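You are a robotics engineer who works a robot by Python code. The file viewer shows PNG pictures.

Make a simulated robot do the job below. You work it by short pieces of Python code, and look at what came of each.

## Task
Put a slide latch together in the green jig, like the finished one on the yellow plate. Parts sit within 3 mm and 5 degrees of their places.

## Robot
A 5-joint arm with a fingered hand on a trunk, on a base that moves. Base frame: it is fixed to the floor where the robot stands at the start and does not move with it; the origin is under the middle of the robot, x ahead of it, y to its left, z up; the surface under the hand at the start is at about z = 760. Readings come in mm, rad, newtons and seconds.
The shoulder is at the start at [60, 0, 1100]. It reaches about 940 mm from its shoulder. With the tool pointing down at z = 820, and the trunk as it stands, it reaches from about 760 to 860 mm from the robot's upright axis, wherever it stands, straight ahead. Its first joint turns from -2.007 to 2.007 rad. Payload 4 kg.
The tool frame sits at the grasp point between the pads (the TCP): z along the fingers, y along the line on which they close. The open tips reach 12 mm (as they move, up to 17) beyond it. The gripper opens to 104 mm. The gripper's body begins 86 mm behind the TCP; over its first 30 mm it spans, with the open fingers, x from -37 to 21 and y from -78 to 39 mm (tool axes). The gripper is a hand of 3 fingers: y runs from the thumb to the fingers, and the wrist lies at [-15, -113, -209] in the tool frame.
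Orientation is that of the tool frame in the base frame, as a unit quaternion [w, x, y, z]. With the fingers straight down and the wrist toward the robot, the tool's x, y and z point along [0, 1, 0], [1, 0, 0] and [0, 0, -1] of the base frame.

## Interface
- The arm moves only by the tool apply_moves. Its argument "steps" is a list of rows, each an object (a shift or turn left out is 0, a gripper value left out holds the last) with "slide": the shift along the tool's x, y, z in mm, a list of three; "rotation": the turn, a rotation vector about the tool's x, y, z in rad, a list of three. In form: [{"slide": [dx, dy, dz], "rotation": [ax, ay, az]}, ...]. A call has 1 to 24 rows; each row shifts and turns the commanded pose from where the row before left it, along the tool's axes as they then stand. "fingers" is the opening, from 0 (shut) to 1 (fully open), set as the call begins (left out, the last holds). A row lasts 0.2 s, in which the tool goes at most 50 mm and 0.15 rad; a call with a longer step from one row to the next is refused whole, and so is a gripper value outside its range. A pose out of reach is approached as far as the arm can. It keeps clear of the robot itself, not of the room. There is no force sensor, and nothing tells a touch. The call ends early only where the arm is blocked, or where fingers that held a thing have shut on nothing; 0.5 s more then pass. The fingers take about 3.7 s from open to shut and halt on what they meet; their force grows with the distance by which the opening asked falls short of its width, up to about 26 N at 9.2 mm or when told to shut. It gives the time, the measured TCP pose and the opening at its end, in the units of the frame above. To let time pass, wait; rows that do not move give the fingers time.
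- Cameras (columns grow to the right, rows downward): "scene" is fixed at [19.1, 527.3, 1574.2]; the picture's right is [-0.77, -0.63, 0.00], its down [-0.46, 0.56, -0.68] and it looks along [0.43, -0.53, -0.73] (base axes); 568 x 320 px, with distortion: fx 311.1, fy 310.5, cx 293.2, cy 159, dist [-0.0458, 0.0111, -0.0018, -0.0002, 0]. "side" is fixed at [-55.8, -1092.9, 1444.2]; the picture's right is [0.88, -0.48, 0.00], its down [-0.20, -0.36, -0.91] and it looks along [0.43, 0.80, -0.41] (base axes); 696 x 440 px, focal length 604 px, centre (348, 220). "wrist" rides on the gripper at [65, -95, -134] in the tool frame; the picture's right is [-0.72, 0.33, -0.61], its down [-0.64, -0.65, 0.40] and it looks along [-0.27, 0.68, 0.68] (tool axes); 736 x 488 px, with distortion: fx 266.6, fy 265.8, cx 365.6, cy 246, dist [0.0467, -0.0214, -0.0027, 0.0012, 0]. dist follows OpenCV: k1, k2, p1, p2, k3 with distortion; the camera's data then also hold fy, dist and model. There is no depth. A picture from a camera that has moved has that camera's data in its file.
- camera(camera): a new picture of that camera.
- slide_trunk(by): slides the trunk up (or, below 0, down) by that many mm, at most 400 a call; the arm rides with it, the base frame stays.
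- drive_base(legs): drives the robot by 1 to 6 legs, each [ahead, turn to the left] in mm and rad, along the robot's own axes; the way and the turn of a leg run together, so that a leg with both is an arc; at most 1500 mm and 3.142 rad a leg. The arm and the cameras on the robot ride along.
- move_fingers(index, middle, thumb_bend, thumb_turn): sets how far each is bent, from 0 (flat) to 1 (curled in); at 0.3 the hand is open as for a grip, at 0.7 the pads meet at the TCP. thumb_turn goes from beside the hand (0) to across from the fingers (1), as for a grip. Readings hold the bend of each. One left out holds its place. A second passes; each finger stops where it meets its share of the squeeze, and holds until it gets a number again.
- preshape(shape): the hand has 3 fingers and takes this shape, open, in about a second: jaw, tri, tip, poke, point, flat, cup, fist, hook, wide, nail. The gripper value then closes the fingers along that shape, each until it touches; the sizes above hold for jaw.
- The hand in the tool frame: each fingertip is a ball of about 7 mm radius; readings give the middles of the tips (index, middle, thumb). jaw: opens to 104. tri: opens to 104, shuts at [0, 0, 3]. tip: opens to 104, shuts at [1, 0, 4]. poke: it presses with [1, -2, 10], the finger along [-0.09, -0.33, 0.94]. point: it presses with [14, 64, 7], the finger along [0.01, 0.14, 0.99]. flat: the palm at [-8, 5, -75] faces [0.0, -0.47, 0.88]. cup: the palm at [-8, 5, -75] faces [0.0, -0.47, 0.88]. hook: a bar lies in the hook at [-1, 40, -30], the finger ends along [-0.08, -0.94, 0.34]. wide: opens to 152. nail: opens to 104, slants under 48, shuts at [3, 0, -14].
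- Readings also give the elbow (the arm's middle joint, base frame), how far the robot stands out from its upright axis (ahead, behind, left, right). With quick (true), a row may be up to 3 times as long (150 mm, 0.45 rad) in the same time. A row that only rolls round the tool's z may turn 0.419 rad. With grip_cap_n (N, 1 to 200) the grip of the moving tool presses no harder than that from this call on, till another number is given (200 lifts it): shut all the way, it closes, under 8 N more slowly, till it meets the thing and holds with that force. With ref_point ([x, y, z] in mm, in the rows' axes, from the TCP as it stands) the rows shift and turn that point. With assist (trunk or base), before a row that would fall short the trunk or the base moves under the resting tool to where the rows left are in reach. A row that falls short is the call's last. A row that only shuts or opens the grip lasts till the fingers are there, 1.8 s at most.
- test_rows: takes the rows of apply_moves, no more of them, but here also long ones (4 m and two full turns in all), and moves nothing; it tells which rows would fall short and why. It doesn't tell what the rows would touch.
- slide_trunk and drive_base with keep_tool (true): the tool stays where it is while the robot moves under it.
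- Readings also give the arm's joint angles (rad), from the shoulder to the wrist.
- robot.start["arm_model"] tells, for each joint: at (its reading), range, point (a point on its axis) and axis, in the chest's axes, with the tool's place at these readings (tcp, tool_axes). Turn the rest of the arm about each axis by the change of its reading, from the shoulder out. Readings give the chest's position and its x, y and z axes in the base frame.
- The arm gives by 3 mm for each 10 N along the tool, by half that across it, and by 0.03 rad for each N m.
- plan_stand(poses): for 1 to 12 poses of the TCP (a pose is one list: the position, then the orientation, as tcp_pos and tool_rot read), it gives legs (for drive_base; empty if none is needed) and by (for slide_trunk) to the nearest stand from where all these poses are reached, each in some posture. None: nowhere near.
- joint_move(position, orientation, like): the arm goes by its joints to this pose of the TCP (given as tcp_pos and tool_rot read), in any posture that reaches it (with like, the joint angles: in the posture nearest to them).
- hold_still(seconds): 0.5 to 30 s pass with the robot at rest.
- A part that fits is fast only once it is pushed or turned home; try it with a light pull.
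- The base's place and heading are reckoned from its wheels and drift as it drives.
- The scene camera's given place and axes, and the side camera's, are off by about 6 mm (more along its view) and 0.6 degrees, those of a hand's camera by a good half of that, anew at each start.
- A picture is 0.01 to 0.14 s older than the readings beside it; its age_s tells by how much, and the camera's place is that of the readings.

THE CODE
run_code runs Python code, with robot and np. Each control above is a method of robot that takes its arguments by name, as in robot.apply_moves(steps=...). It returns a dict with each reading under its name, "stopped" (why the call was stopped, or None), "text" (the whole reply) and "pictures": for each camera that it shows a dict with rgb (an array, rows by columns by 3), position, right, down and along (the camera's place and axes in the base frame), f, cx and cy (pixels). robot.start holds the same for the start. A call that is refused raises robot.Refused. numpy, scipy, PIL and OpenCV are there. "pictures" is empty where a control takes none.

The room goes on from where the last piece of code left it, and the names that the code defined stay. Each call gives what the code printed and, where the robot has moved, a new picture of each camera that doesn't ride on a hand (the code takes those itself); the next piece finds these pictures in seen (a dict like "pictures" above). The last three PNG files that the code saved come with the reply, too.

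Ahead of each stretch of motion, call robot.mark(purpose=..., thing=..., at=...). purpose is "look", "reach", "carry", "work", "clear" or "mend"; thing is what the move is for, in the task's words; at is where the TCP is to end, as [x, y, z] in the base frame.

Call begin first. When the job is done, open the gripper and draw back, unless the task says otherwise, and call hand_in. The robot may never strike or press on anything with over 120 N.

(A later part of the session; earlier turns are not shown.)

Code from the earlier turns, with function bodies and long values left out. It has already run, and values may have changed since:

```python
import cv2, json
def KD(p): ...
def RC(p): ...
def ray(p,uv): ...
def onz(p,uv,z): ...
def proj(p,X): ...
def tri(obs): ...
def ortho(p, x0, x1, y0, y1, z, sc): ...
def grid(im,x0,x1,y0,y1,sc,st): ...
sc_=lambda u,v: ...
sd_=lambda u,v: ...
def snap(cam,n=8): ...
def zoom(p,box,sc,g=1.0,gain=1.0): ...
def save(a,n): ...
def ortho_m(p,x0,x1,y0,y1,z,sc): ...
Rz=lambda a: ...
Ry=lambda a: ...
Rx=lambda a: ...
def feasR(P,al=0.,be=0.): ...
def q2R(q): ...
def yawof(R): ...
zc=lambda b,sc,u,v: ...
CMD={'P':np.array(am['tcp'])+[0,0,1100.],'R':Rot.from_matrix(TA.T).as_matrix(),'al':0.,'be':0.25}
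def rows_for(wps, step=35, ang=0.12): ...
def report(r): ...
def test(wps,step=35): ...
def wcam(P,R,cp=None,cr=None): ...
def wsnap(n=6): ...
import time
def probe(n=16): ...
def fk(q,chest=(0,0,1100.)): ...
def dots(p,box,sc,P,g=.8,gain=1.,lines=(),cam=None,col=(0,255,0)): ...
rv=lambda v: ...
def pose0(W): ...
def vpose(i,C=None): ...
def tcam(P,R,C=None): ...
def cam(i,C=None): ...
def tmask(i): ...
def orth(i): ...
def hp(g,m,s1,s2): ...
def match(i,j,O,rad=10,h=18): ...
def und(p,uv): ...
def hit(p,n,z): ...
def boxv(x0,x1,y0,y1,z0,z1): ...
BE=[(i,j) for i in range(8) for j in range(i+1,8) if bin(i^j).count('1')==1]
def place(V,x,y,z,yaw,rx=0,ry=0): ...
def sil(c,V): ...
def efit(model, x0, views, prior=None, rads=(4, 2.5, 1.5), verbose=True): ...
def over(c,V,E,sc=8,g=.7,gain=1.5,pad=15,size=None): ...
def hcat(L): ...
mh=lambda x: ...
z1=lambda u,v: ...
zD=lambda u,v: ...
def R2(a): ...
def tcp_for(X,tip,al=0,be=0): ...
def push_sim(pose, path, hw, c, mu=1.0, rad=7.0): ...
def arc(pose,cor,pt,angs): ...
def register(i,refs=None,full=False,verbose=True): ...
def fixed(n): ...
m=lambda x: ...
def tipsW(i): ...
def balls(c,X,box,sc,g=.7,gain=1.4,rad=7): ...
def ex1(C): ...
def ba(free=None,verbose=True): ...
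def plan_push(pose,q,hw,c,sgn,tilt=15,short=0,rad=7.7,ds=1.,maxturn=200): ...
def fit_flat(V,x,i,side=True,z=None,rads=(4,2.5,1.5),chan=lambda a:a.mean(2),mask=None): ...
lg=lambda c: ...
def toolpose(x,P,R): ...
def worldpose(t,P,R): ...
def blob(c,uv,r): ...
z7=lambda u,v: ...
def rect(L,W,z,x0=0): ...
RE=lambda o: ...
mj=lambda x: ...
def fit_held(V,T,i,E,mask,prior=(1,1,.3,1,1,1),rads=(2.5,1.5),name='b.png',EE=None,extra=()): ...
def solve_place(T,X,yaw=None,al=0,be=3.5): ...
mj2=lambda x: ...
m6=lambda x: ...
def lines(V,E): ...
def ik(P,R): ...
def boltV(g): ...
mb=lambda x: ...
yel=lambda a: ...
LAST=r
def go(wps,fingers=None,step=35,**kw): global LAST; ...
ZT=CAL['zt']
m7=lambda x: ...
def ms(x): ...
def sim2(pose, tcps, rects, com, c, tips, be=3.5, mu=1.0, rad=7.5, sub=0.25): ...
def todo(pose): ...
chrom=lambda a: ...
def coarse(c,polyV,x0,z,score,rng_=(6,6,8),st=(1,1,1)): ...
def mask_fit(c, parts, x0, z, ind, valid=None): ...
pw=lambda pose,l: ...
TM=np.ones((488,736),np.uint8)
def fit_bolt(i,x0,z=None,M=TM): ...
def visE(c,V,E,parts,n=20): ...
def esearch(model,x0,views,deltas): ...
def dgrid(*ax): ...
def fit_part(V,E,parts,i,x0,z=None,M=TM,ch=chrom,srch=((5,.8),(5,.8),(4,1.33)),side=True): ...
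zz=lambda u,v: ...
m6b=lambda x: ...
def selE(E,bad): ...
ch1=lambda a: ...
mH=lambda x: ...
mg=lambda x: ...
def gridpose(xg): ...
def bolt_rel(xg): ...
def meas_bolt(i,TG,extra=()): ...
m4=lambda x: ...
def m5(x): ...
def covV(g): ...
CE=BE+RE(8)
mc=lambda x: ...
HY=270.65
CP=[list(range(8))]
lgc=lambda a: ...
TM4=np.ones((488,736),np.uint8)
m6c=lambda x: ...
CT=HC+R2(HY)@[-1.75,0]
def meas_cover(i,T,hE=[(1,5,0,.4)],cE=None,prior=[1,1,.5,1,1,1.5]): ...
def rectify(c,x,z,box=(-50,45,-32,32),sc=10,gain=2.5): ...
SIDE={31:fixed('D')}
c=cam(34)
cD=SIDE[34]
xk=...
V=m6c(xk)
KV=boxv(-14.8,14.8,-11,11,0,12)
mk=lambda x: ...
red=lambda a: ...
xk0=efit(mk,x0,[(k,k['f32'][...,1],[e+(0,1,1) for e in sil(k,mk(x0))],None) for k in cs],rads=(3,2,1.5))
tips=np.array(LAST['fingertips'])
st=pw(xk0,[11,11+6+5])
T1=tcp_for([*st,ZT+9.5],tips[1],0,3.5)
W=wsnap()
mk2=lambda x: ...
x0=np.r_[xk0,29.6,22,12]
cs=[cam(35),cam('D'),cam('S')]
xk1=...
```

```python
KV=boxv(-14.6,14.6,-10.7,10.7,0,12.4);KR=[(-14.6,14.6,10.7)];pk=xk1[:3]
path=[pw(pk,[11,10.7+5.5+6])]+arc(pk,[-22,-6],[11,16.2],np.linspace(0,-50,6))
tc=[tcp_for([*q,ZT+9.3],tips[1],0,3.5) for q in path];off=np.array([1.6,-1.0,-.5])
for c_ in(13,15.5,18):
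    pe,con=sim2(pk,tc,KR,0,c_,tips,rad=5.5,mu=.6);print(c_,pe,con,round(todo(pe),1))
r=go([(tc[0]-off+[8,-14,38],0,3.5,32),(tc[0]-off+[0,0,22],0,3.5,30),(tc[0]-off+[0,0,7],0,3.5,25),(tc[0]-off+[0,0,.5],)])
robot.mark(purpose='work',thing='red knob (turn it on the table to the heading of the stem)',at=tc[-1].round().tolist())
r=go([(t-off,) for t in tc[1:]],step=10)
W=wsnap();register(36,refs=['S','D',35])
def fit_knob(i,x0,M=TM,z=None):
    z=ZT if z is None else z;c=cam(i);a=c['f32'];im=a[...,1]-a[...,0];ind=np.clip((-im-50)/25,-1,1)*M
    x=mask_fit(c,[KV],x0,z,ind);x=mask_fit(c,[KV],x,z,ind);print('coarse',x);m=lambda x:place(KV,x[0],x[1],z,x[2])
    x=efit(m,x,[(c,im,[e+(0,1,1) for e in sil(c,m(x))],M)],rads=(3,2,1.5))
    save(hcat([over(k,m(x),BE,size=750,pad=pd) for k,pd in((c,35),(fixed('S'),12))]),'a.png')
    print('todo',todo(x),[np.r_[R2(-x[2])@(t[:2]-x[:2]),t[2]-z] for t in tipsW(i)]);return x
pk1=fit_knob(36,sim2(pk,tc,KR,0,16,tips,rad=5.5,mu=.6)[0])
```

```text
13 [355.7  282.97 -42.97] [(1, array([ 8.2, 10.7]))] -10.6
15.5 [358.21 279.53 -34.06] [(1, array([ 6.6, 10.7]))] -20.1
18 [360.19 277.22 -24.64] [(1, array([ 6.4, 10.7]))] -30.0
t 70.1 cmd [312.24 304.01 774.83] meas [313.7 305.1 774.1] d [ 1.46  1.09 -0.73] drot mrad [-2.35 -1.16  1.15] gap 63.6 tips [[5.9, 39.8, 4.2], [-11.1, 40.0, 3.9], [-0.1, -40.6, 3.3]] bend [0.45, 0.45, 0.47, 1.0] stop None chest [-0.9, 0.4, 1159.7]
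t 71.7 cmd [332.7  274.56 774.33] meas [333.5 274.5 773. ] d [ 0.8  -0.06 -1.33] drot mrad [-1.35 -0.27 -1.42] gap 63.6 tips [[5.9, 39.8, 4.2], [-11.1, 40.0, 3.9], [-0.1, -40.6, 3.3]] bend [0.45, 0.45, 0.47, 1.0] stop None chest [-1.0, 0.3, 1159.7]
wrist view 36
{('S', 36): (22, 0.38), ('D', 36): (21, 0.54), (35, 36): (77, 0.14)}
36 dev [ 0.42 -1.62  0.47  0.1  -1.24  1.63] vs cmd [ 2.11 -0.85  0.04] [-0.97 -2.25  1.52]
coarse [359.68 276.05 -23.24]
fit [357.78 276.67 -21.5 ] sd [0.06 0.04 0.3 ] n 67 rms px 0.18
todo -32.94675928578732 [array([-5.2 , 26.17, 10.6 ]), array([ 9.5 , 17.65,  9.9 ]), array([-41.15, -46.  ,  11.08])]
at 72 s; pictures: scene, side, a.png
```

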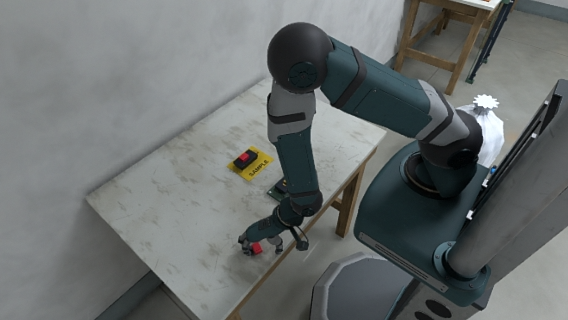

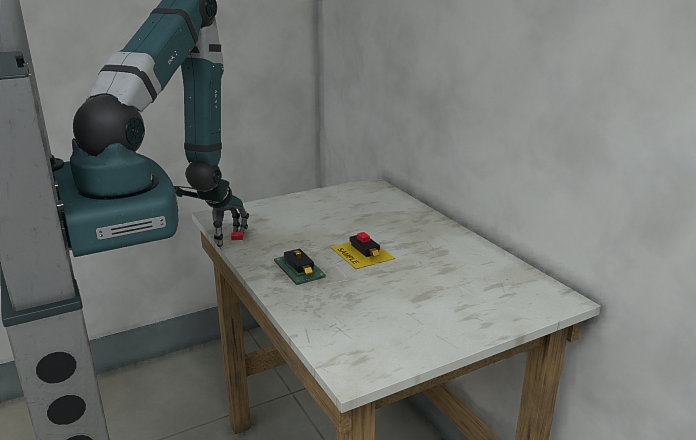

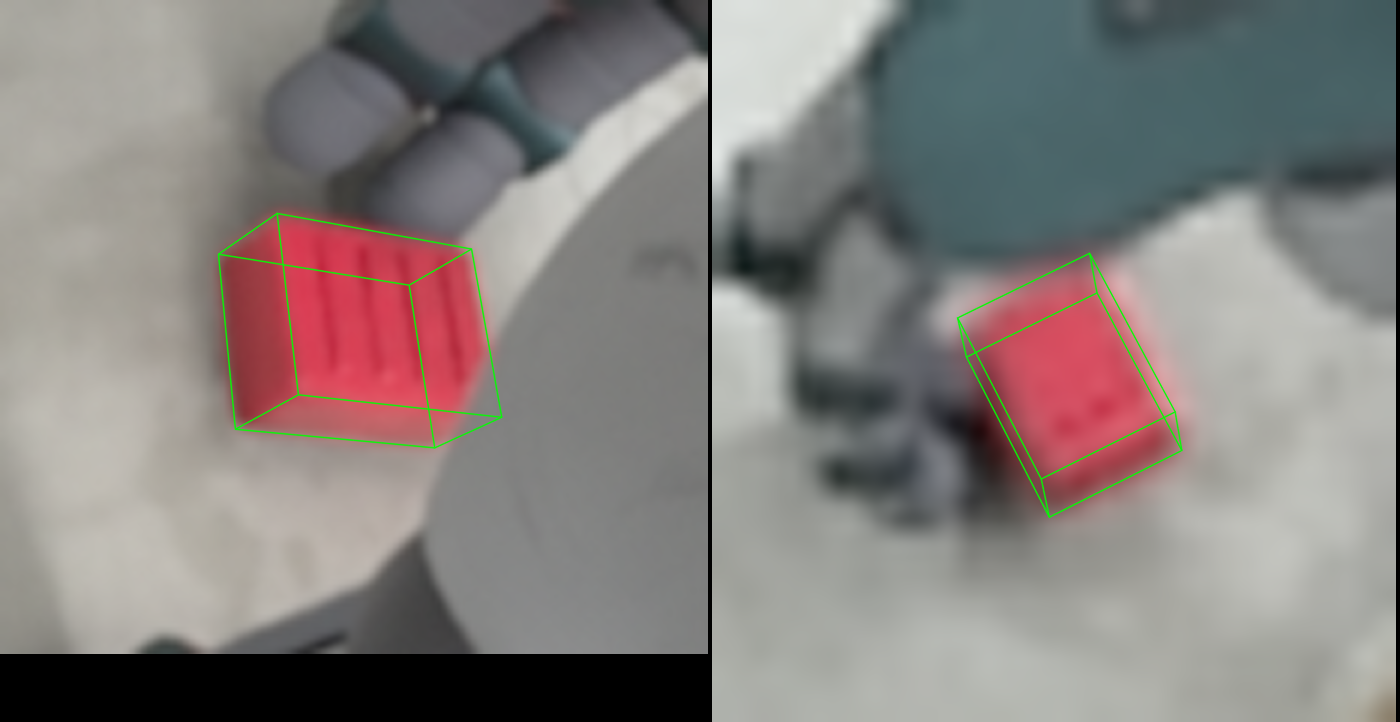

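```python
REL=270.3-yawof(feasR([431.1,59.8,0]));print(todo(pk1))
q0=R2(-pk1[2])@(tipsW(36)[1][:2]-pk1[:2]);cor=np.array([-24,-6.])
path=arc(pk1,cor,q0,np.linspace(0,-37,5));tc=[tcp_for([*q,ZT+9.3],tips[1],0,4.4) for q in path];off=vpose(36)[0]-CMD['P'];off[2]=-.3
robot.mark(purpose='work',thing='red knob (turn it on the table to the heading of the stem)',at=tc[-1].round().tolist())
r=go([(t-off,0,4.4) for t in tc[1:]],step=10)
W=wsnap();register(37,refs=['S','D',35,36])
pk2=fit_knob(37,np.r_[arc(pk1,cor,[0,0],[-35])[0],pk1[2]-35])
```

```text
-34.28779577479145
t 72.9 cmd [329.59 251.2  774.3 ] meas [329.9 251.6 774.2] d [ 0.31  0.4  -0.1 ] drot mrad [-0.06 -4.31 -0.12] gap 63.6 tips [[5.9, 39.8, 4.2], [-11.1, 40.0, 3.9], [-0.1, -40.6, 3.3]] bend [0.45, 0.45, 0.47, 1.0] stop None chest [-1.0, 0.4, 1159.7]
wrist view 37
{('S', 37): (43, 0.3), ('D', 37): (45, 0.54), (35, 37): (146, 0.19), (36, 37): (78, 0.11)}
37 dev [ 0.67 -1.52  0.59 -0.29 -1.84 -0.06] vs cmd [ 1.53 -1.41  0.05] [-0.1  -4.49 -0.8 ]
coarse [352.55 260.08 -53.59]
fit [351.44 260.7  -53.91] sd [0.04 0.04 0.26] n 98 rms px 0.19
todo -3.0406996811299223 [array([-8.01, 17.13, 10.64]), array([ 8.97, 16.77,  9.71]), array([ -4.63, -63.43,  11.09])]
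at 73 s; pictures: scene, side, a.png
```

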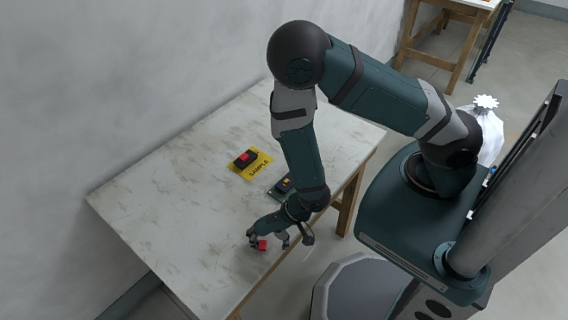

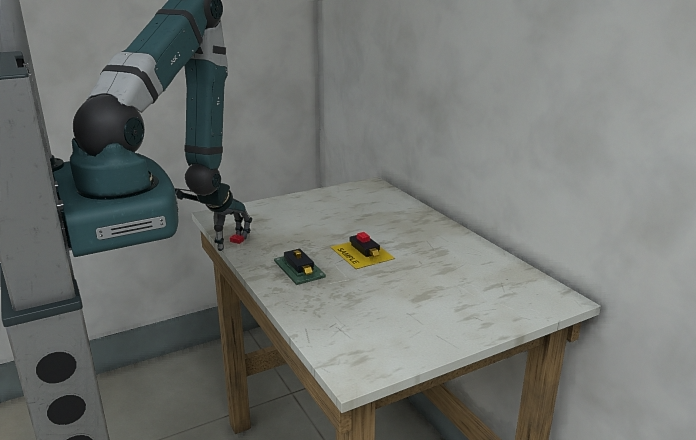

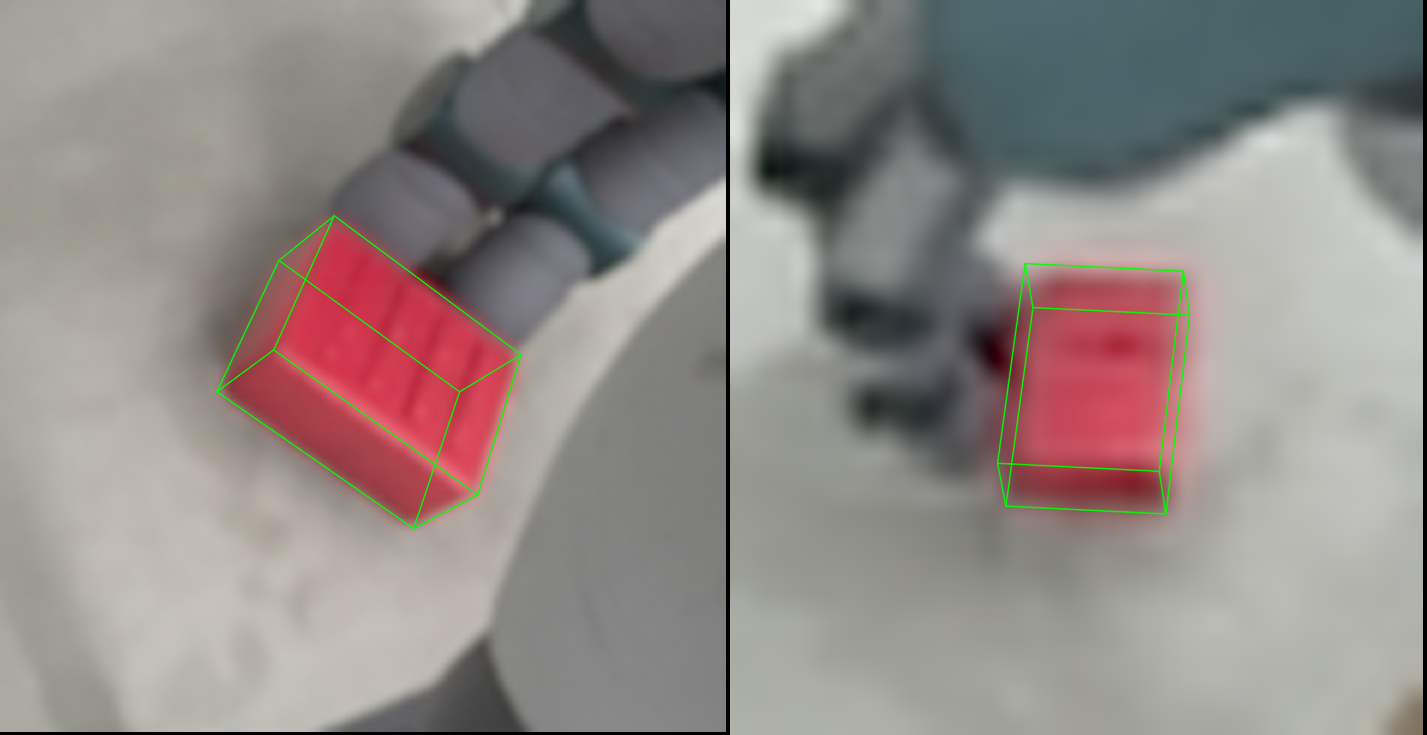

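```python
q0=R2(-pk2[2])@(tipsW(37)[1][:2]-pk2[:2]);off=vpose(37)[0]-CMD['P'];off[2]=0
t1=tcp_for([*arc(pk2,cor,q0,[-4.2])[0],ZT+9.0],tips[1],0,5.5)
pe=np.r_[arc(pk2,cor,[0,0],[-4])[0],pk2[2]-3.2]
r=go([(t1-off,0,5.5)])
G=tcp_for([*pe[:2],ZT+8.6],[-2.2,-1.8,3.5],-1.2,5.2)
robot.mark(purpose='reach',thing='red knob',at=G.round().tolist())
r=go([(G-[1.2,-1.9,0],-1.2,5.2)],step=13)
r=go([(CMD['P'],),(CMD['P'],)],fingers=0,grip_cap_n=16)
time.sleep(.4);W=wsnap();register(38,refs=['S','D',35,36,37])
save(balls(cam(38),tipsW(38),(280,220,430,370),7),'b.png');print(tipsW(38)[:,2]-ZT)
```

```text
t 73.6 cmd [328.14 249.74 773.91] meas [329.4 249.5 774.2] d [ 1.26 -0.24  0.29] drot mrad [0.84 1.55 3.81] gap 63.8 tips [[5.9, 39.8, 4.2], [-11.1, 40.0, 3.9], [-0.1, -40.6, 3.3]] bend [0.45, 0.45, 0.47, 1.0] stop None chest [-1.0, 0.5, 1159.7]
t 74.5 cmd [349.54 263.82 772.29] meas [351.2 262.2 772.4] d [ 1.66 -1.62  0.11] drot mrad [-3.75 -2.19  1.01] gap 62.9 tips [[5.9, 39.8, 4.2], [-10.5, 38.3, 4.4], [-0.4, -40.1, 2.8]] bend [0.45, 0.46, 0.47, 0.99] stop None chest [-1.2, 0.2, 1159.7]
t 78.0 cmd [349.54 263.82 772.29] meas [351.9 262.9 772.3] d [ 2.36 -0.92  0.01] drot mrad [-3.75 -2.19  1.01] gap 10.5 tips [[10.0, 1.8, 4.7], [-11.2, 6.7, 4.6], [-0.1, -27.0, 2.7]] bend [0.7, 0.7, 0.55, 1.0] stop None chest [-1.2, 0.3, 1159.7]
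wrist view 38
{('S', 38): (44, 0.38), ('D', 38): (45, 0.5), (35, 38): (132, 0.16), (36, 38): (82, 0.09), (37, 38): (140, 0.16)}
38 dev [ 0.23 -1.95  0.15  1.47 -1.33  1.44] vs cmd [ 2.29 -1.73  0.79] [-1.54 -3.38  2.64]
[9.35 7.7  9.82]
at 78 s; pictures: scene, side, b.png
```

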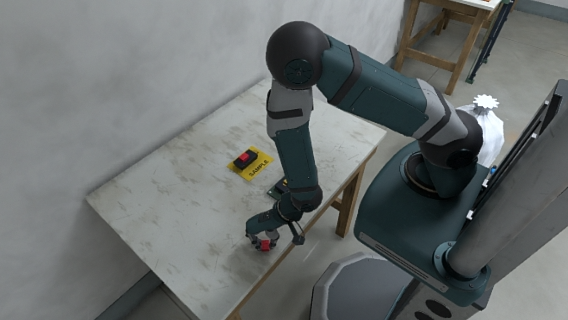

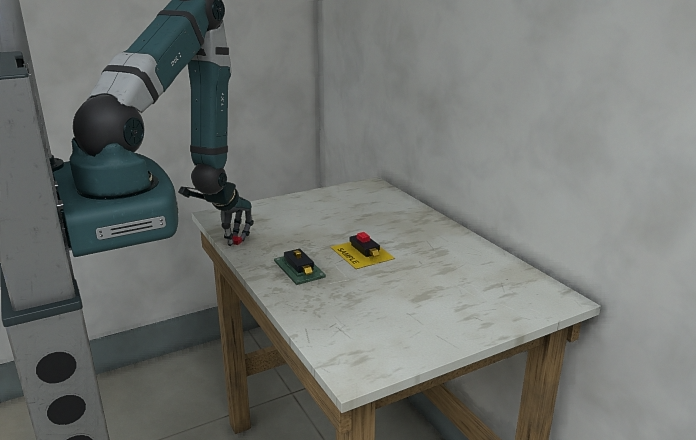

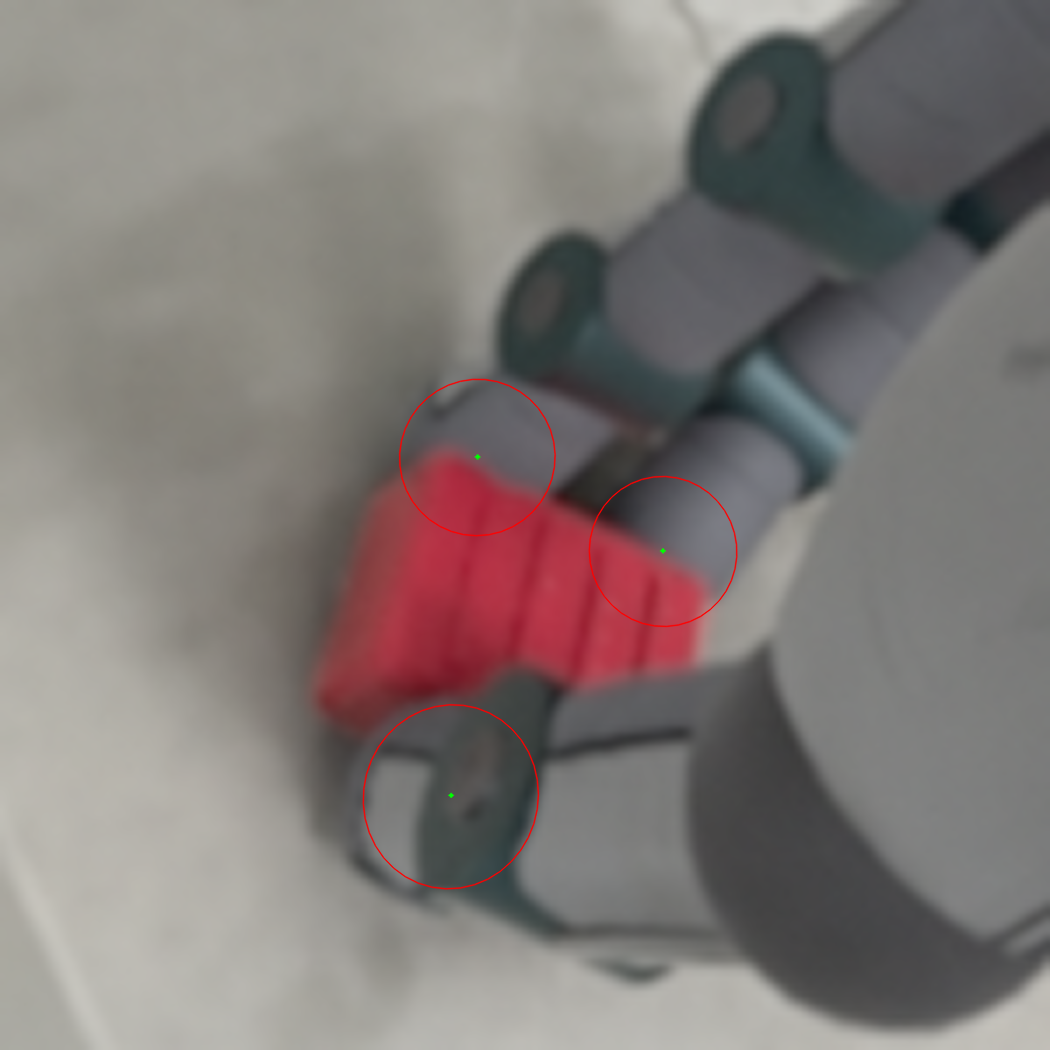

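```python
print(LAST['text'])
cD=fixed('D');cS=fixed('S')
save(hcat([balls(cD,tipsW(38),(213,205,263,255),16),balls(cS,tipsW(38),(240,220,290,265),16)]),'c.png')
TM5=np.ones((488,736),np.uint8);cv2.fillPoly(TM5,[np.array([zz(*q) for q in[(345,740),(400,690),(520,655),(580,680),(700,650),(770,630),(900,260),(1050,150),(1050,1040),(345,1040)]],np.int32)],0)
pk3=fit_knob(38,np.r_[pw(pe,[0,-10]),pe[2]+12],M=TM5)
```

```text
t: 78.0
tcp_pos: [351.9, 262.9, 772.3]
tool_rot: [-0.033, 0.479, 0.877, 0.032]
finger_gap: 10.5
shape: jaw
bend: [0.7, 0.7, 0.55, 1.0]
fingertips: [[10.0, 1.8, 4.7], [-11.2, 6.7, 4.6], [-0.1, -27.0, 2.7]]
joint angles: [-0.684, 0.929, 0.0, 2.382, 0.0, -0.843, 0.143]
elbow: [288.3, 184.6, 1330.9]
joints allow a turn about the tool's z of: [0.0, 0.0]
trunk travel left (down, up): [-673.0, 317.0]
robot x, y, heading: [3.1, -2.4, -0.003]
stands out: [403.0, 286.0, 326.0, 326.0]
chest position: [-1.2, 0.3, 1159.7]
chest axes: [[1.0, 0.0, 0.0001], [0.0, 1.0, -0.0001], [-0.0001, 0.0001, 1.0]]
coarse [345.18 254.39 -46.83]
fit [344.42 255.66 -47.55] sd [0.05 0.04 0.26] n 65 rms px 0.23
todo -9.312119809788555 [array([-9.65, 13.44,  9.35]), array([12.01, 14.68,  7.7 ]), array([ -4.51, -16.71,   9.82])]
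at 78 s; pictures: c.png, a.png
```

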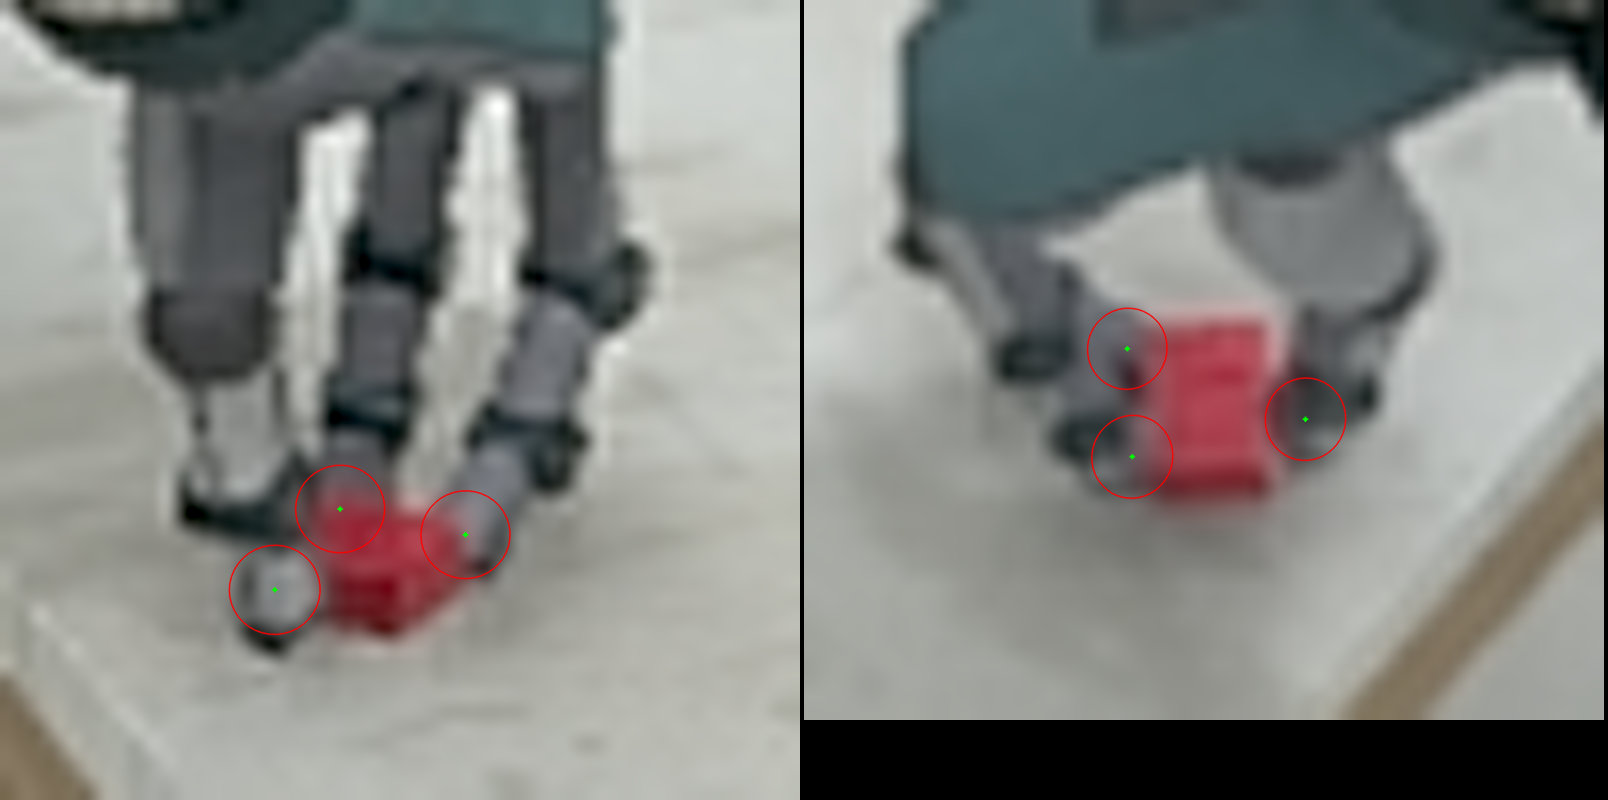

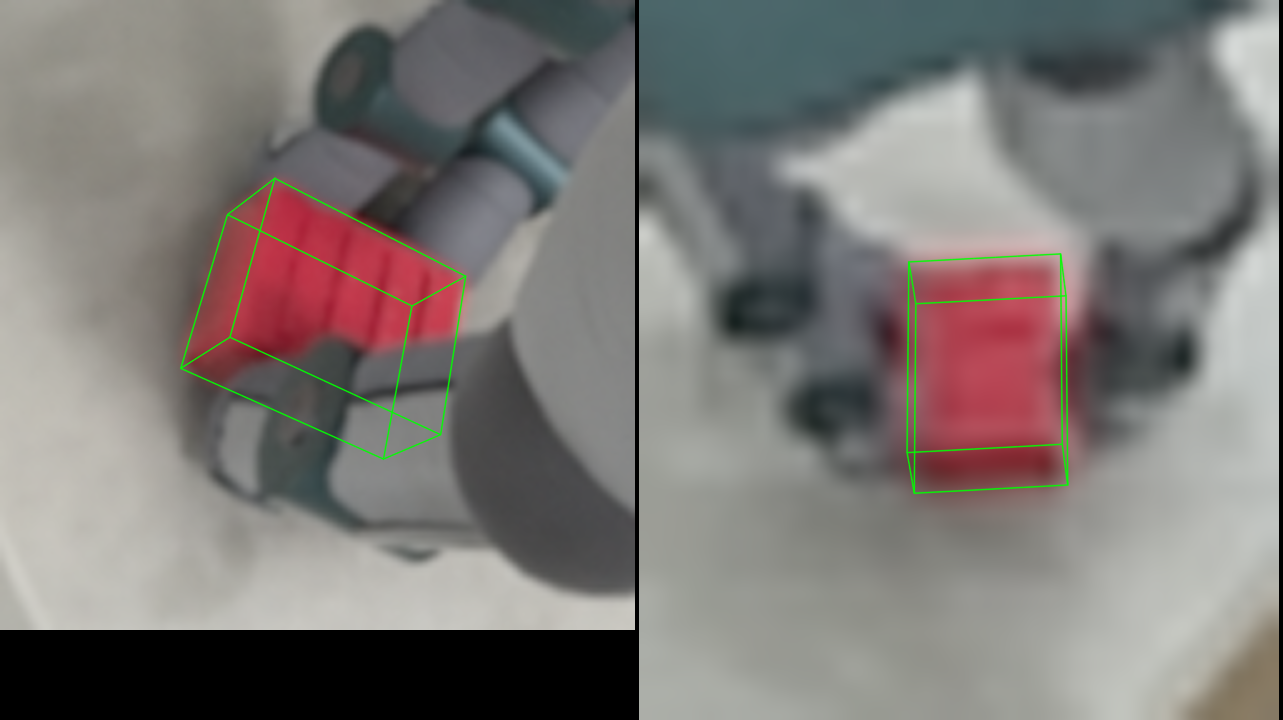

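```python
robot.mark(purpose='mend',thing='red knob',at=[346,256,774])
off=vpose(38)[0]-CMD['P']
r=go([(CMD['P']+[0,0,1.6],0,5.2),(CMD['P']+[0,0,1.6],0,5.2)],fingers=0.45)
tips=np.array(LAST['fingertips'])
W=wsnap();register(39,refs=['S','D',35,37,38])
pk4=fit_knob(39,pk3,M=TM4)
```

```text
t 78.9 cmd [349.54 263.82 773.89] meas [350.6 263.9 772.5] d [ 1.06  0.08 -1.39] drot mrad [-3.65 -2.   -3.37] gap 42.4 tips [[11.7, 22.7, 3.9], [-11.2, 23.3, 3.5], [-0.1, -39.3, 2.4]] bend [0.58, 0.57, 0.52, 1.0] stop None chest [-1.0, 0.4, 1159.6]
wrist view 39
{('S', 39): (46, 0.43), ('D', 39): (45, 0.51), (35, 39): (142, 0.18), (37, 39): (148, 0.15), (38, 39): (144, 0.13)}
39 dev [ 0.3  -1.64  0.28  0.54 -2.23  1.79] vs cmd [ 1.67 -1.01 -0.8 ] [-4.34 -4.27 -1.72]
coarse [344.54 254.75 -46.6 ]
fit [343.53 255.93 -47.15] sd [0.04 0.04 0.25] n 60 rms px 0.18
todo -9.599695304154807 [array([-7.59, 34.8 , 10.35]), array([15.  , 31.33,  8.77]), array([ -6.92, -28.33,  10.55])]
at 79 s; pictures: scene, side, a.png
```

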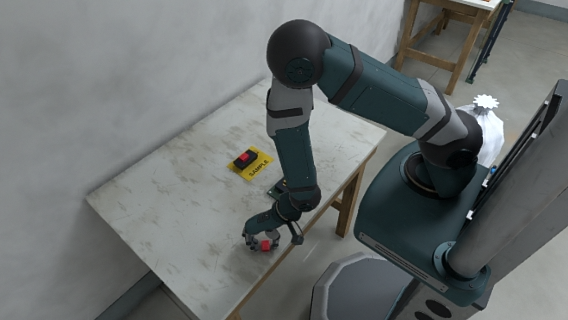

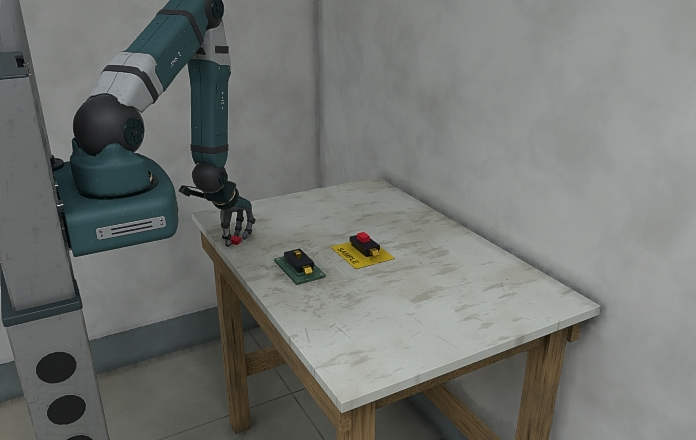

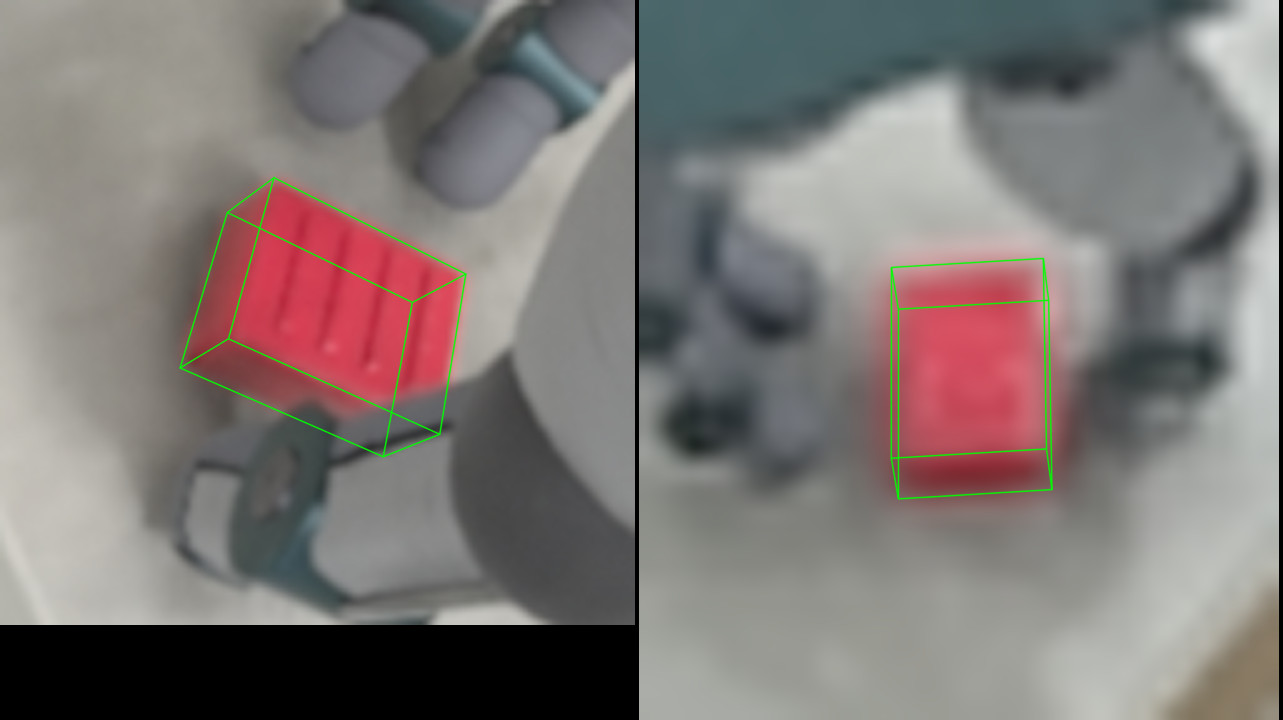

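```python
r=robot.hold_still(seconds=0.5);LAST=r;print(r['text'])
W=wsnap();register(40,refs=['S','D',35,37,39]);save(balls(cam(40),tipsW(40),(280,200,430,390),6),'b.png')
```

```text
t: 79.4
tcp_pos: [350.6, 263.9, 772.6]
tool_rot: [-0.038, 0.479, 0.877, 0.023]
finger_gap: 47.9
shape: jaw
bend: [0.52, 0.52, 0.51, 1.0]
fingertips: [[7.1, 30.9, 3.6], [-10.4, 30.9, 3.6], [0.2, -32.1, 3.6]]
joint angles: [-0.686, 0.92, 0.0, 2.377, 0.0, -0.813, 0.145]
elbow: [286.5, 187.6, 1332.3]
trunk travel left (down, up): [-673.0, 317.0]
robot x, y, heading: [3.1, -2.4, -0.003]
stands out: [418.0, 286.0, 326.0, 326.0]
chest position: [-1.0, 0.4, 1159.7]
chest axes: [[1.0, 0.0, 0.0], [0.0, 1.0, -0.0002], [0.0, 0.0002, 1.0]]
wrist view 40
{('S', 40): (44, 0.3), ('D', 40): (45, 0.53), (35, 40): (141, 0.16), (37, 40): (147, 0.14), (39, 40): (155, 0.12)}
40 dev [ 0.26 -1.69  0.24  0.41 -2.16  1.71] vs cmd [ 1.69 -1.04 -0.71] [-4.97 -4.13 -1.82]
at 79 s; pictures: scene, side, b.png
```

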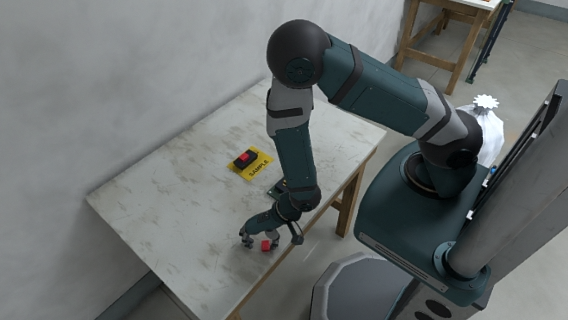

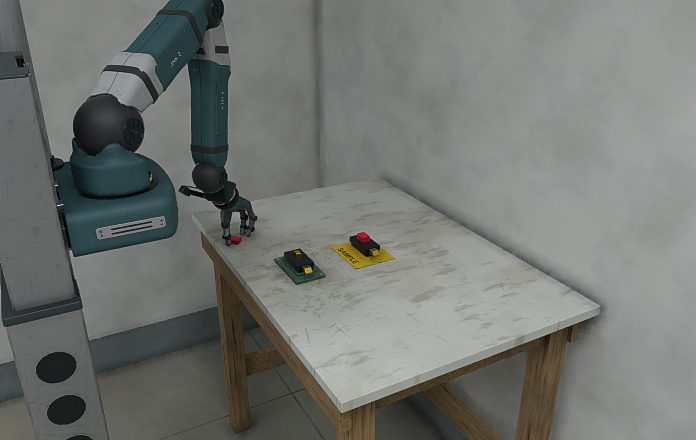

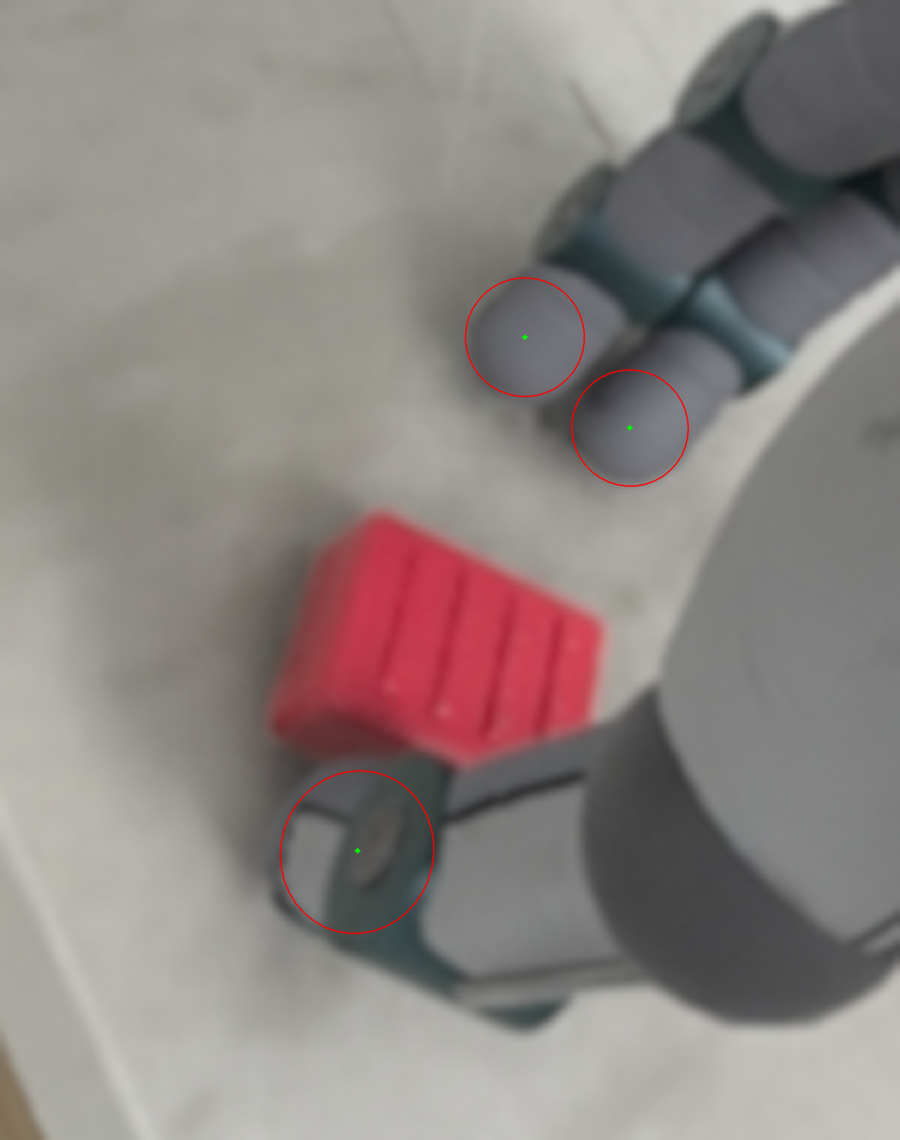

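```python
tips=np.array(LAST['fingertips']);off=np.array([1.7,-1.2,-.3])
pts=[pw(pk4,[10,22]),pw(pk4,[10,17])]+arc(pk4,cor,[10,17],[-6,-12.5])
tc=[tcp_for([*q,ZT+10.2],tips[1],0,5.6) for q in pts];print(tc)
r=go([(t-off,0,5.6) for t in tc],step=12)
W=wsnap();register(41,refs=['S','D',35,37,39])
pk5=fit_knob(41,np.r_[arc(pk4,cor,[0,0],[-12])[0],pk4[2]-10],M=TM4)
```

```text
[array([335.  , 255.46, 774.76]), array([331.33, 252.08, 774.76]), array([330.09, 248.14, 774.76]), array([328.28, 244.01, 774.76])]
t 80.7 cmd [326.58 245.21 775.06] meas [328.1 245.3 773.7] d [ 1.52  0.09 -1.36] drot mrad [-4.87 -3.51 -1.38] gap 47.9 tips [[6.1, 30.1, 3.9], [-10.4, 30.9, 3.6], [0.2, -32.1, 3.6]] bend [0.52, 0.52, 0.52, 1.0] stop None chest [-1.0, 0.4, 1159.7]
wrist view 41
{('S', 41): (55, 0.41), ('D', 41): (59, 0.54), (35, 41): (168, 0.2), (37, 41): (157, 0.17), (39, 41): (149, 0.21)}
41 dev [ 0.65 -1.49  0.6   0.2  -1.51  0.2 ] vs cmd [ 2.42 -1.55 -0.45] [-4.56 -5.09 -0.98]
coarse [341.16 251.46 -56.94]
fit [340.5  251.69 -56.22] sd [0.04 0.04 0.25] n 101 rms px 0.23
todo -0.7236916414171901 [array([-5.23, 16.27, 11.47]), array([11.25, 16.57, 10.24]), array([ -1.24, -46.08,  10.93])]
at 81 s; pictures: scene, side, a.png
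```

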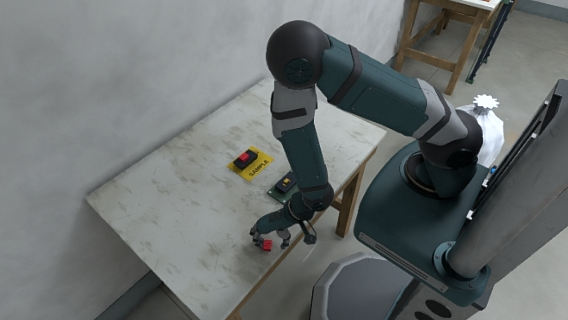

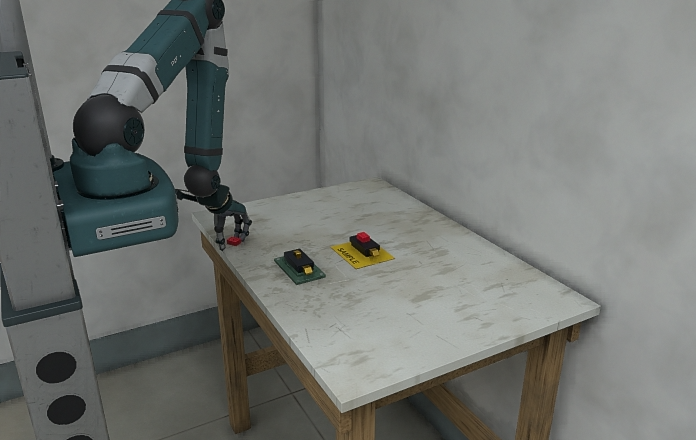

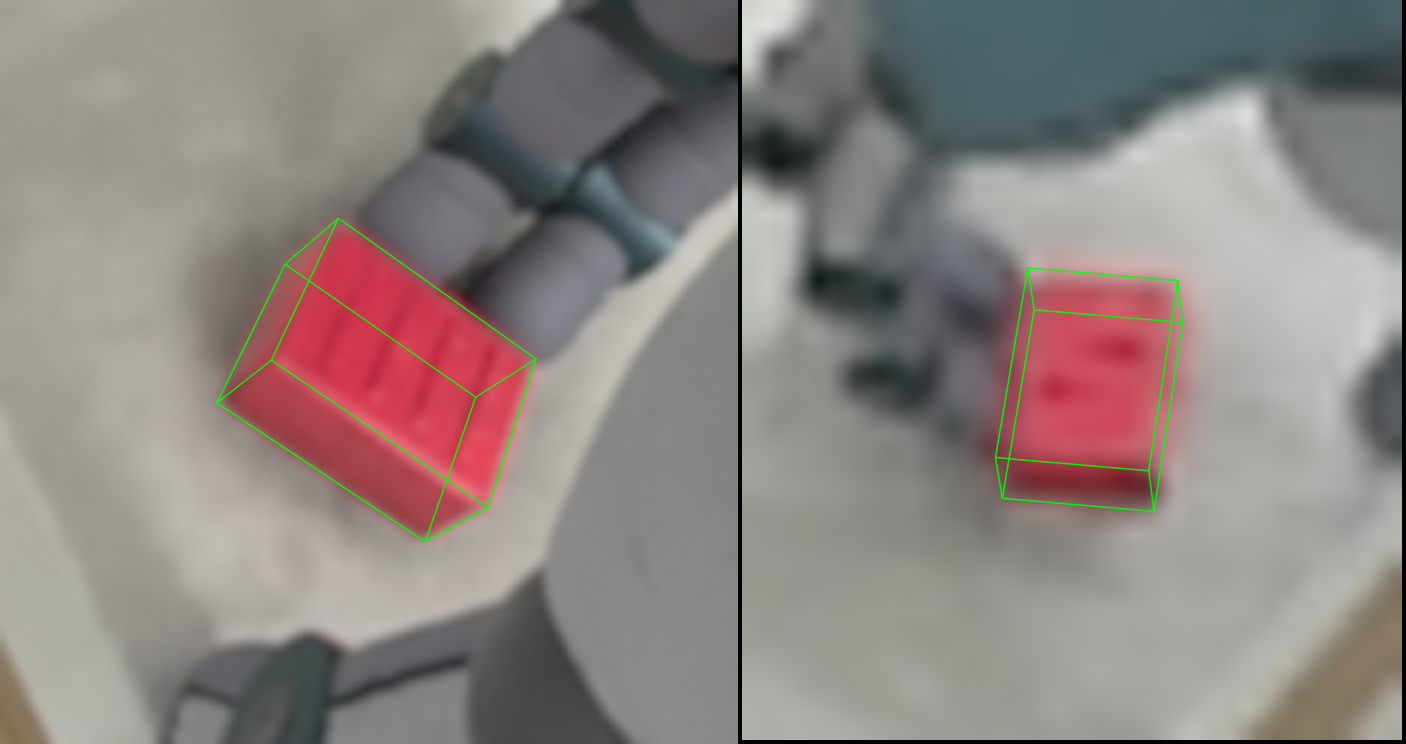

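```python
G=tcp_for([*pk5[:2],ZT+10.5],[-2.0,-1.3,3.5],1.5,5.6);off=np.array([2.2,-2.0,-.2]);print(G)
robot.mark(purpose='reach',thing='red knob',at=G.round().tolist())
r=go([(G-off,1.5,5.6)],step=9)
r=go([(CMD['P'],)],fingers=0,grip_cap_n=16)
time.sleep(.6);W=wsnap();register(42,refs=['S','D',35,37,41])
save(balls(cam(42),tipsW(42),(280,220,430,370),7),'b.png');print(tipsW(42)[:,2]-ZT)
```

```text
[340.84 253.83 774.11]
t 81.5 cmd [338.64 255.83 774.31] meas [340.2 255.3 773.1] d [ 1.56 -0.53 -1.21] drot mrad [ 2.38 -1.39  1.28] gap 47.9 tips [[6.1, 30.1, 3.9], [-10.4, 30.9, 3.6], [0.2, -32.1, 3.6]] bend [0.52, 0.52, 0.52, 1.0] stop None chest [-1.0, 0.4, 1159.7]
t 83.4 cmd [338.64 255.83 774.31] meas [340.1 255.1 773.1] d [ 1.46 -0.73 -1.21] drot mrad [-0.34 -2.16  1.15] gap 17.1 tips [[5.3, 13.1, 4.4], [-11.7, 15.2, 4.2], [-0.4, -18.0, 3.4]] bend [0.65, 0.64, 0.62, 1.0] stop None chest [-1.0, 0.4, 1159.7]
wrist view 42
{('S', 42): (57, 0.38), ('D', 42): (58, 0.5), (35, 42): (173, 0.22), (37, 42): (155, 0.16), (41, 42): (172, 0.19)}
42 dev [ 1.32 -1.43  0.79  0.82 -1.41  0.94] vs cmd [ 2.47 -1.76  0.53] [ 2.34 -4.18  2.56]
[10.62  9.17 11.97]
at 83 s; pictures: scene, side, b.png
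```

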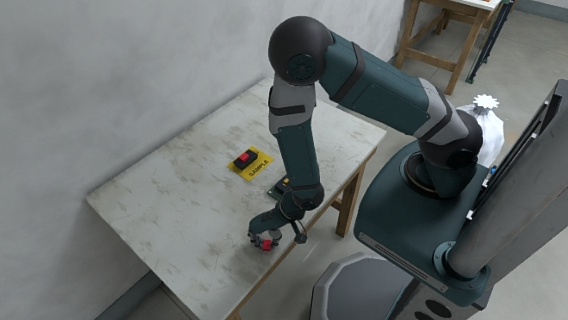

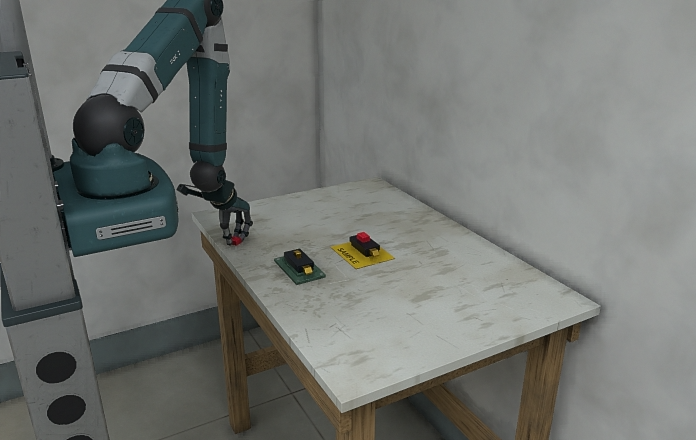

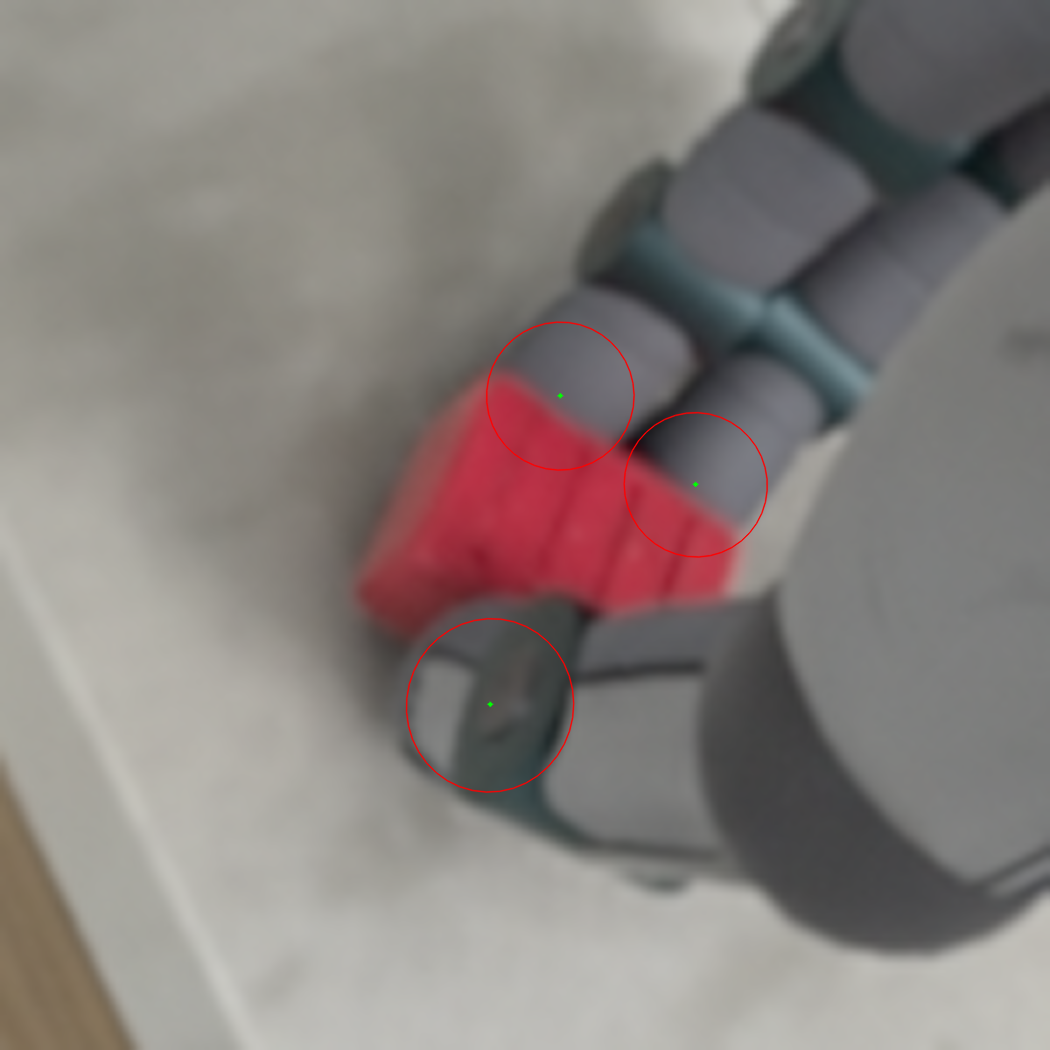

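```python
TM6=np.ones((488,736),np.uint8);cv2.fillPoly(TM6,[np.array([zz(*q) for q in[(395,640),(440,590),(560,580),(600,600),(730,585),(780,580),(900,260),(1050,150),(1050,1040),(395,1040)]],np.int32)],0)
pk6=fit_knob(42,pk5,M=TM6)
TK=toolpose(np.r_[pk6[:2],ZT,pk6[2],0,0],*vpose(42));print(TK[0])
mst=lambda x:place(boxv(-x[4]/2,x[4]/2,-x[5]/2,x[5]/2,-9,0),*x[:4])
x0=[431.1,59.8,801,270.3,14.2,10.5];c34,c35=cam(34),cam(35)
xst=efit(mst,x0,[(c34,chrom(c34['f32']),[(3,7),(5,7),(1,3)],None),(c35,chrom(c35['f32']),[(3,7),(5,7),(1,3),(2,3,.3,1)],None)],prior=[1,1,.5,.3,.3,.3],rads=(2,1.5))
save(hcat([over(k,mst(xst),BE,size=600,pad=15) for k in(c34,c35)]),'c.png')
ST=xst[:2].copy()
v,w=solve_place(TK,np.r_[ST,808],al=1.5,be=5.6);print(v,w)
p=CMD['P'];Hv=v[:3]-[2.0,.8,-.3]
robot.mark(purpose='carry',thing='red knob',at=(v[:3]-[0,0,15]).round().tolist())
r=go([(p+[0,0,8],1.5,5.6,8),(p+[10,-6,28],),(p+[28,-38,50],),(Hv+[-18,45,14],),(Hv+[-2,8,10],),(Hv,)],step=40)
W=wsnap();register(43,refs=['S','D',7,12,19,20,34])
save(zoom(W,(250,220,430,390),6,.7,1.6),'b.png')
```

```text
coarse [342.76 250.79 -56.47]
fit [342.12 252.04 -56.  ] sd [0.05 0.05 0.26] n 63 rms px 0.27
todo -1.0599323383585215 [array([-7.39, 13.5 , 10.62]), array([ 9.62, 14.86,  9.17]), array([ -2.91, -17.78,  11.97])]
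[-3.63  0.22 14.6 ]
fit [430.69  60.16 802.25 270.33  16.26  10.48] sd [0.18 0.08 0.12 0.27 0.09 0.3 ] n 66 rms px 0.3
[430.9   62.34 822.89   1.5    5.6 ] [430.69  60.16 808.   271.09   0.16   0.24]
t 86.1 cmd [428.9   61.54 823.19] meas [429.1  61.6 821.7] d [ 0.2   0.06 -1.49] drot mrad [ 2.1  -0.47 -2.02] gap 16.9 tips [[6.2, 14.8, 3.6], [-11.7, 15.2, 4.2], [-0.4, -18.0, 3.4]] bend [0.65, 0.64, 0.62, 1.0] stop None chest [-1.1, 0.2, 1159.7]
wrist view 43
{('S', 43): (106, 0.23), ('D', 43): (81, 0.33), (7, 43): (306, 0.11), (12, 43): (319, 0.1), (19, 43): (334, 0.09), (20, 43): (347, 0.08), (34, 43): (342, 0.1)}
43 dev [ 0.86 -0.24 -0.1  -0.48  0.09  0.29] vs cmd [ 1.68 -0.19 -1.01] [ 1.01 -1.04  0.01]
at 86 s; pictures: scene, side, a.png, c.png, b.png
```

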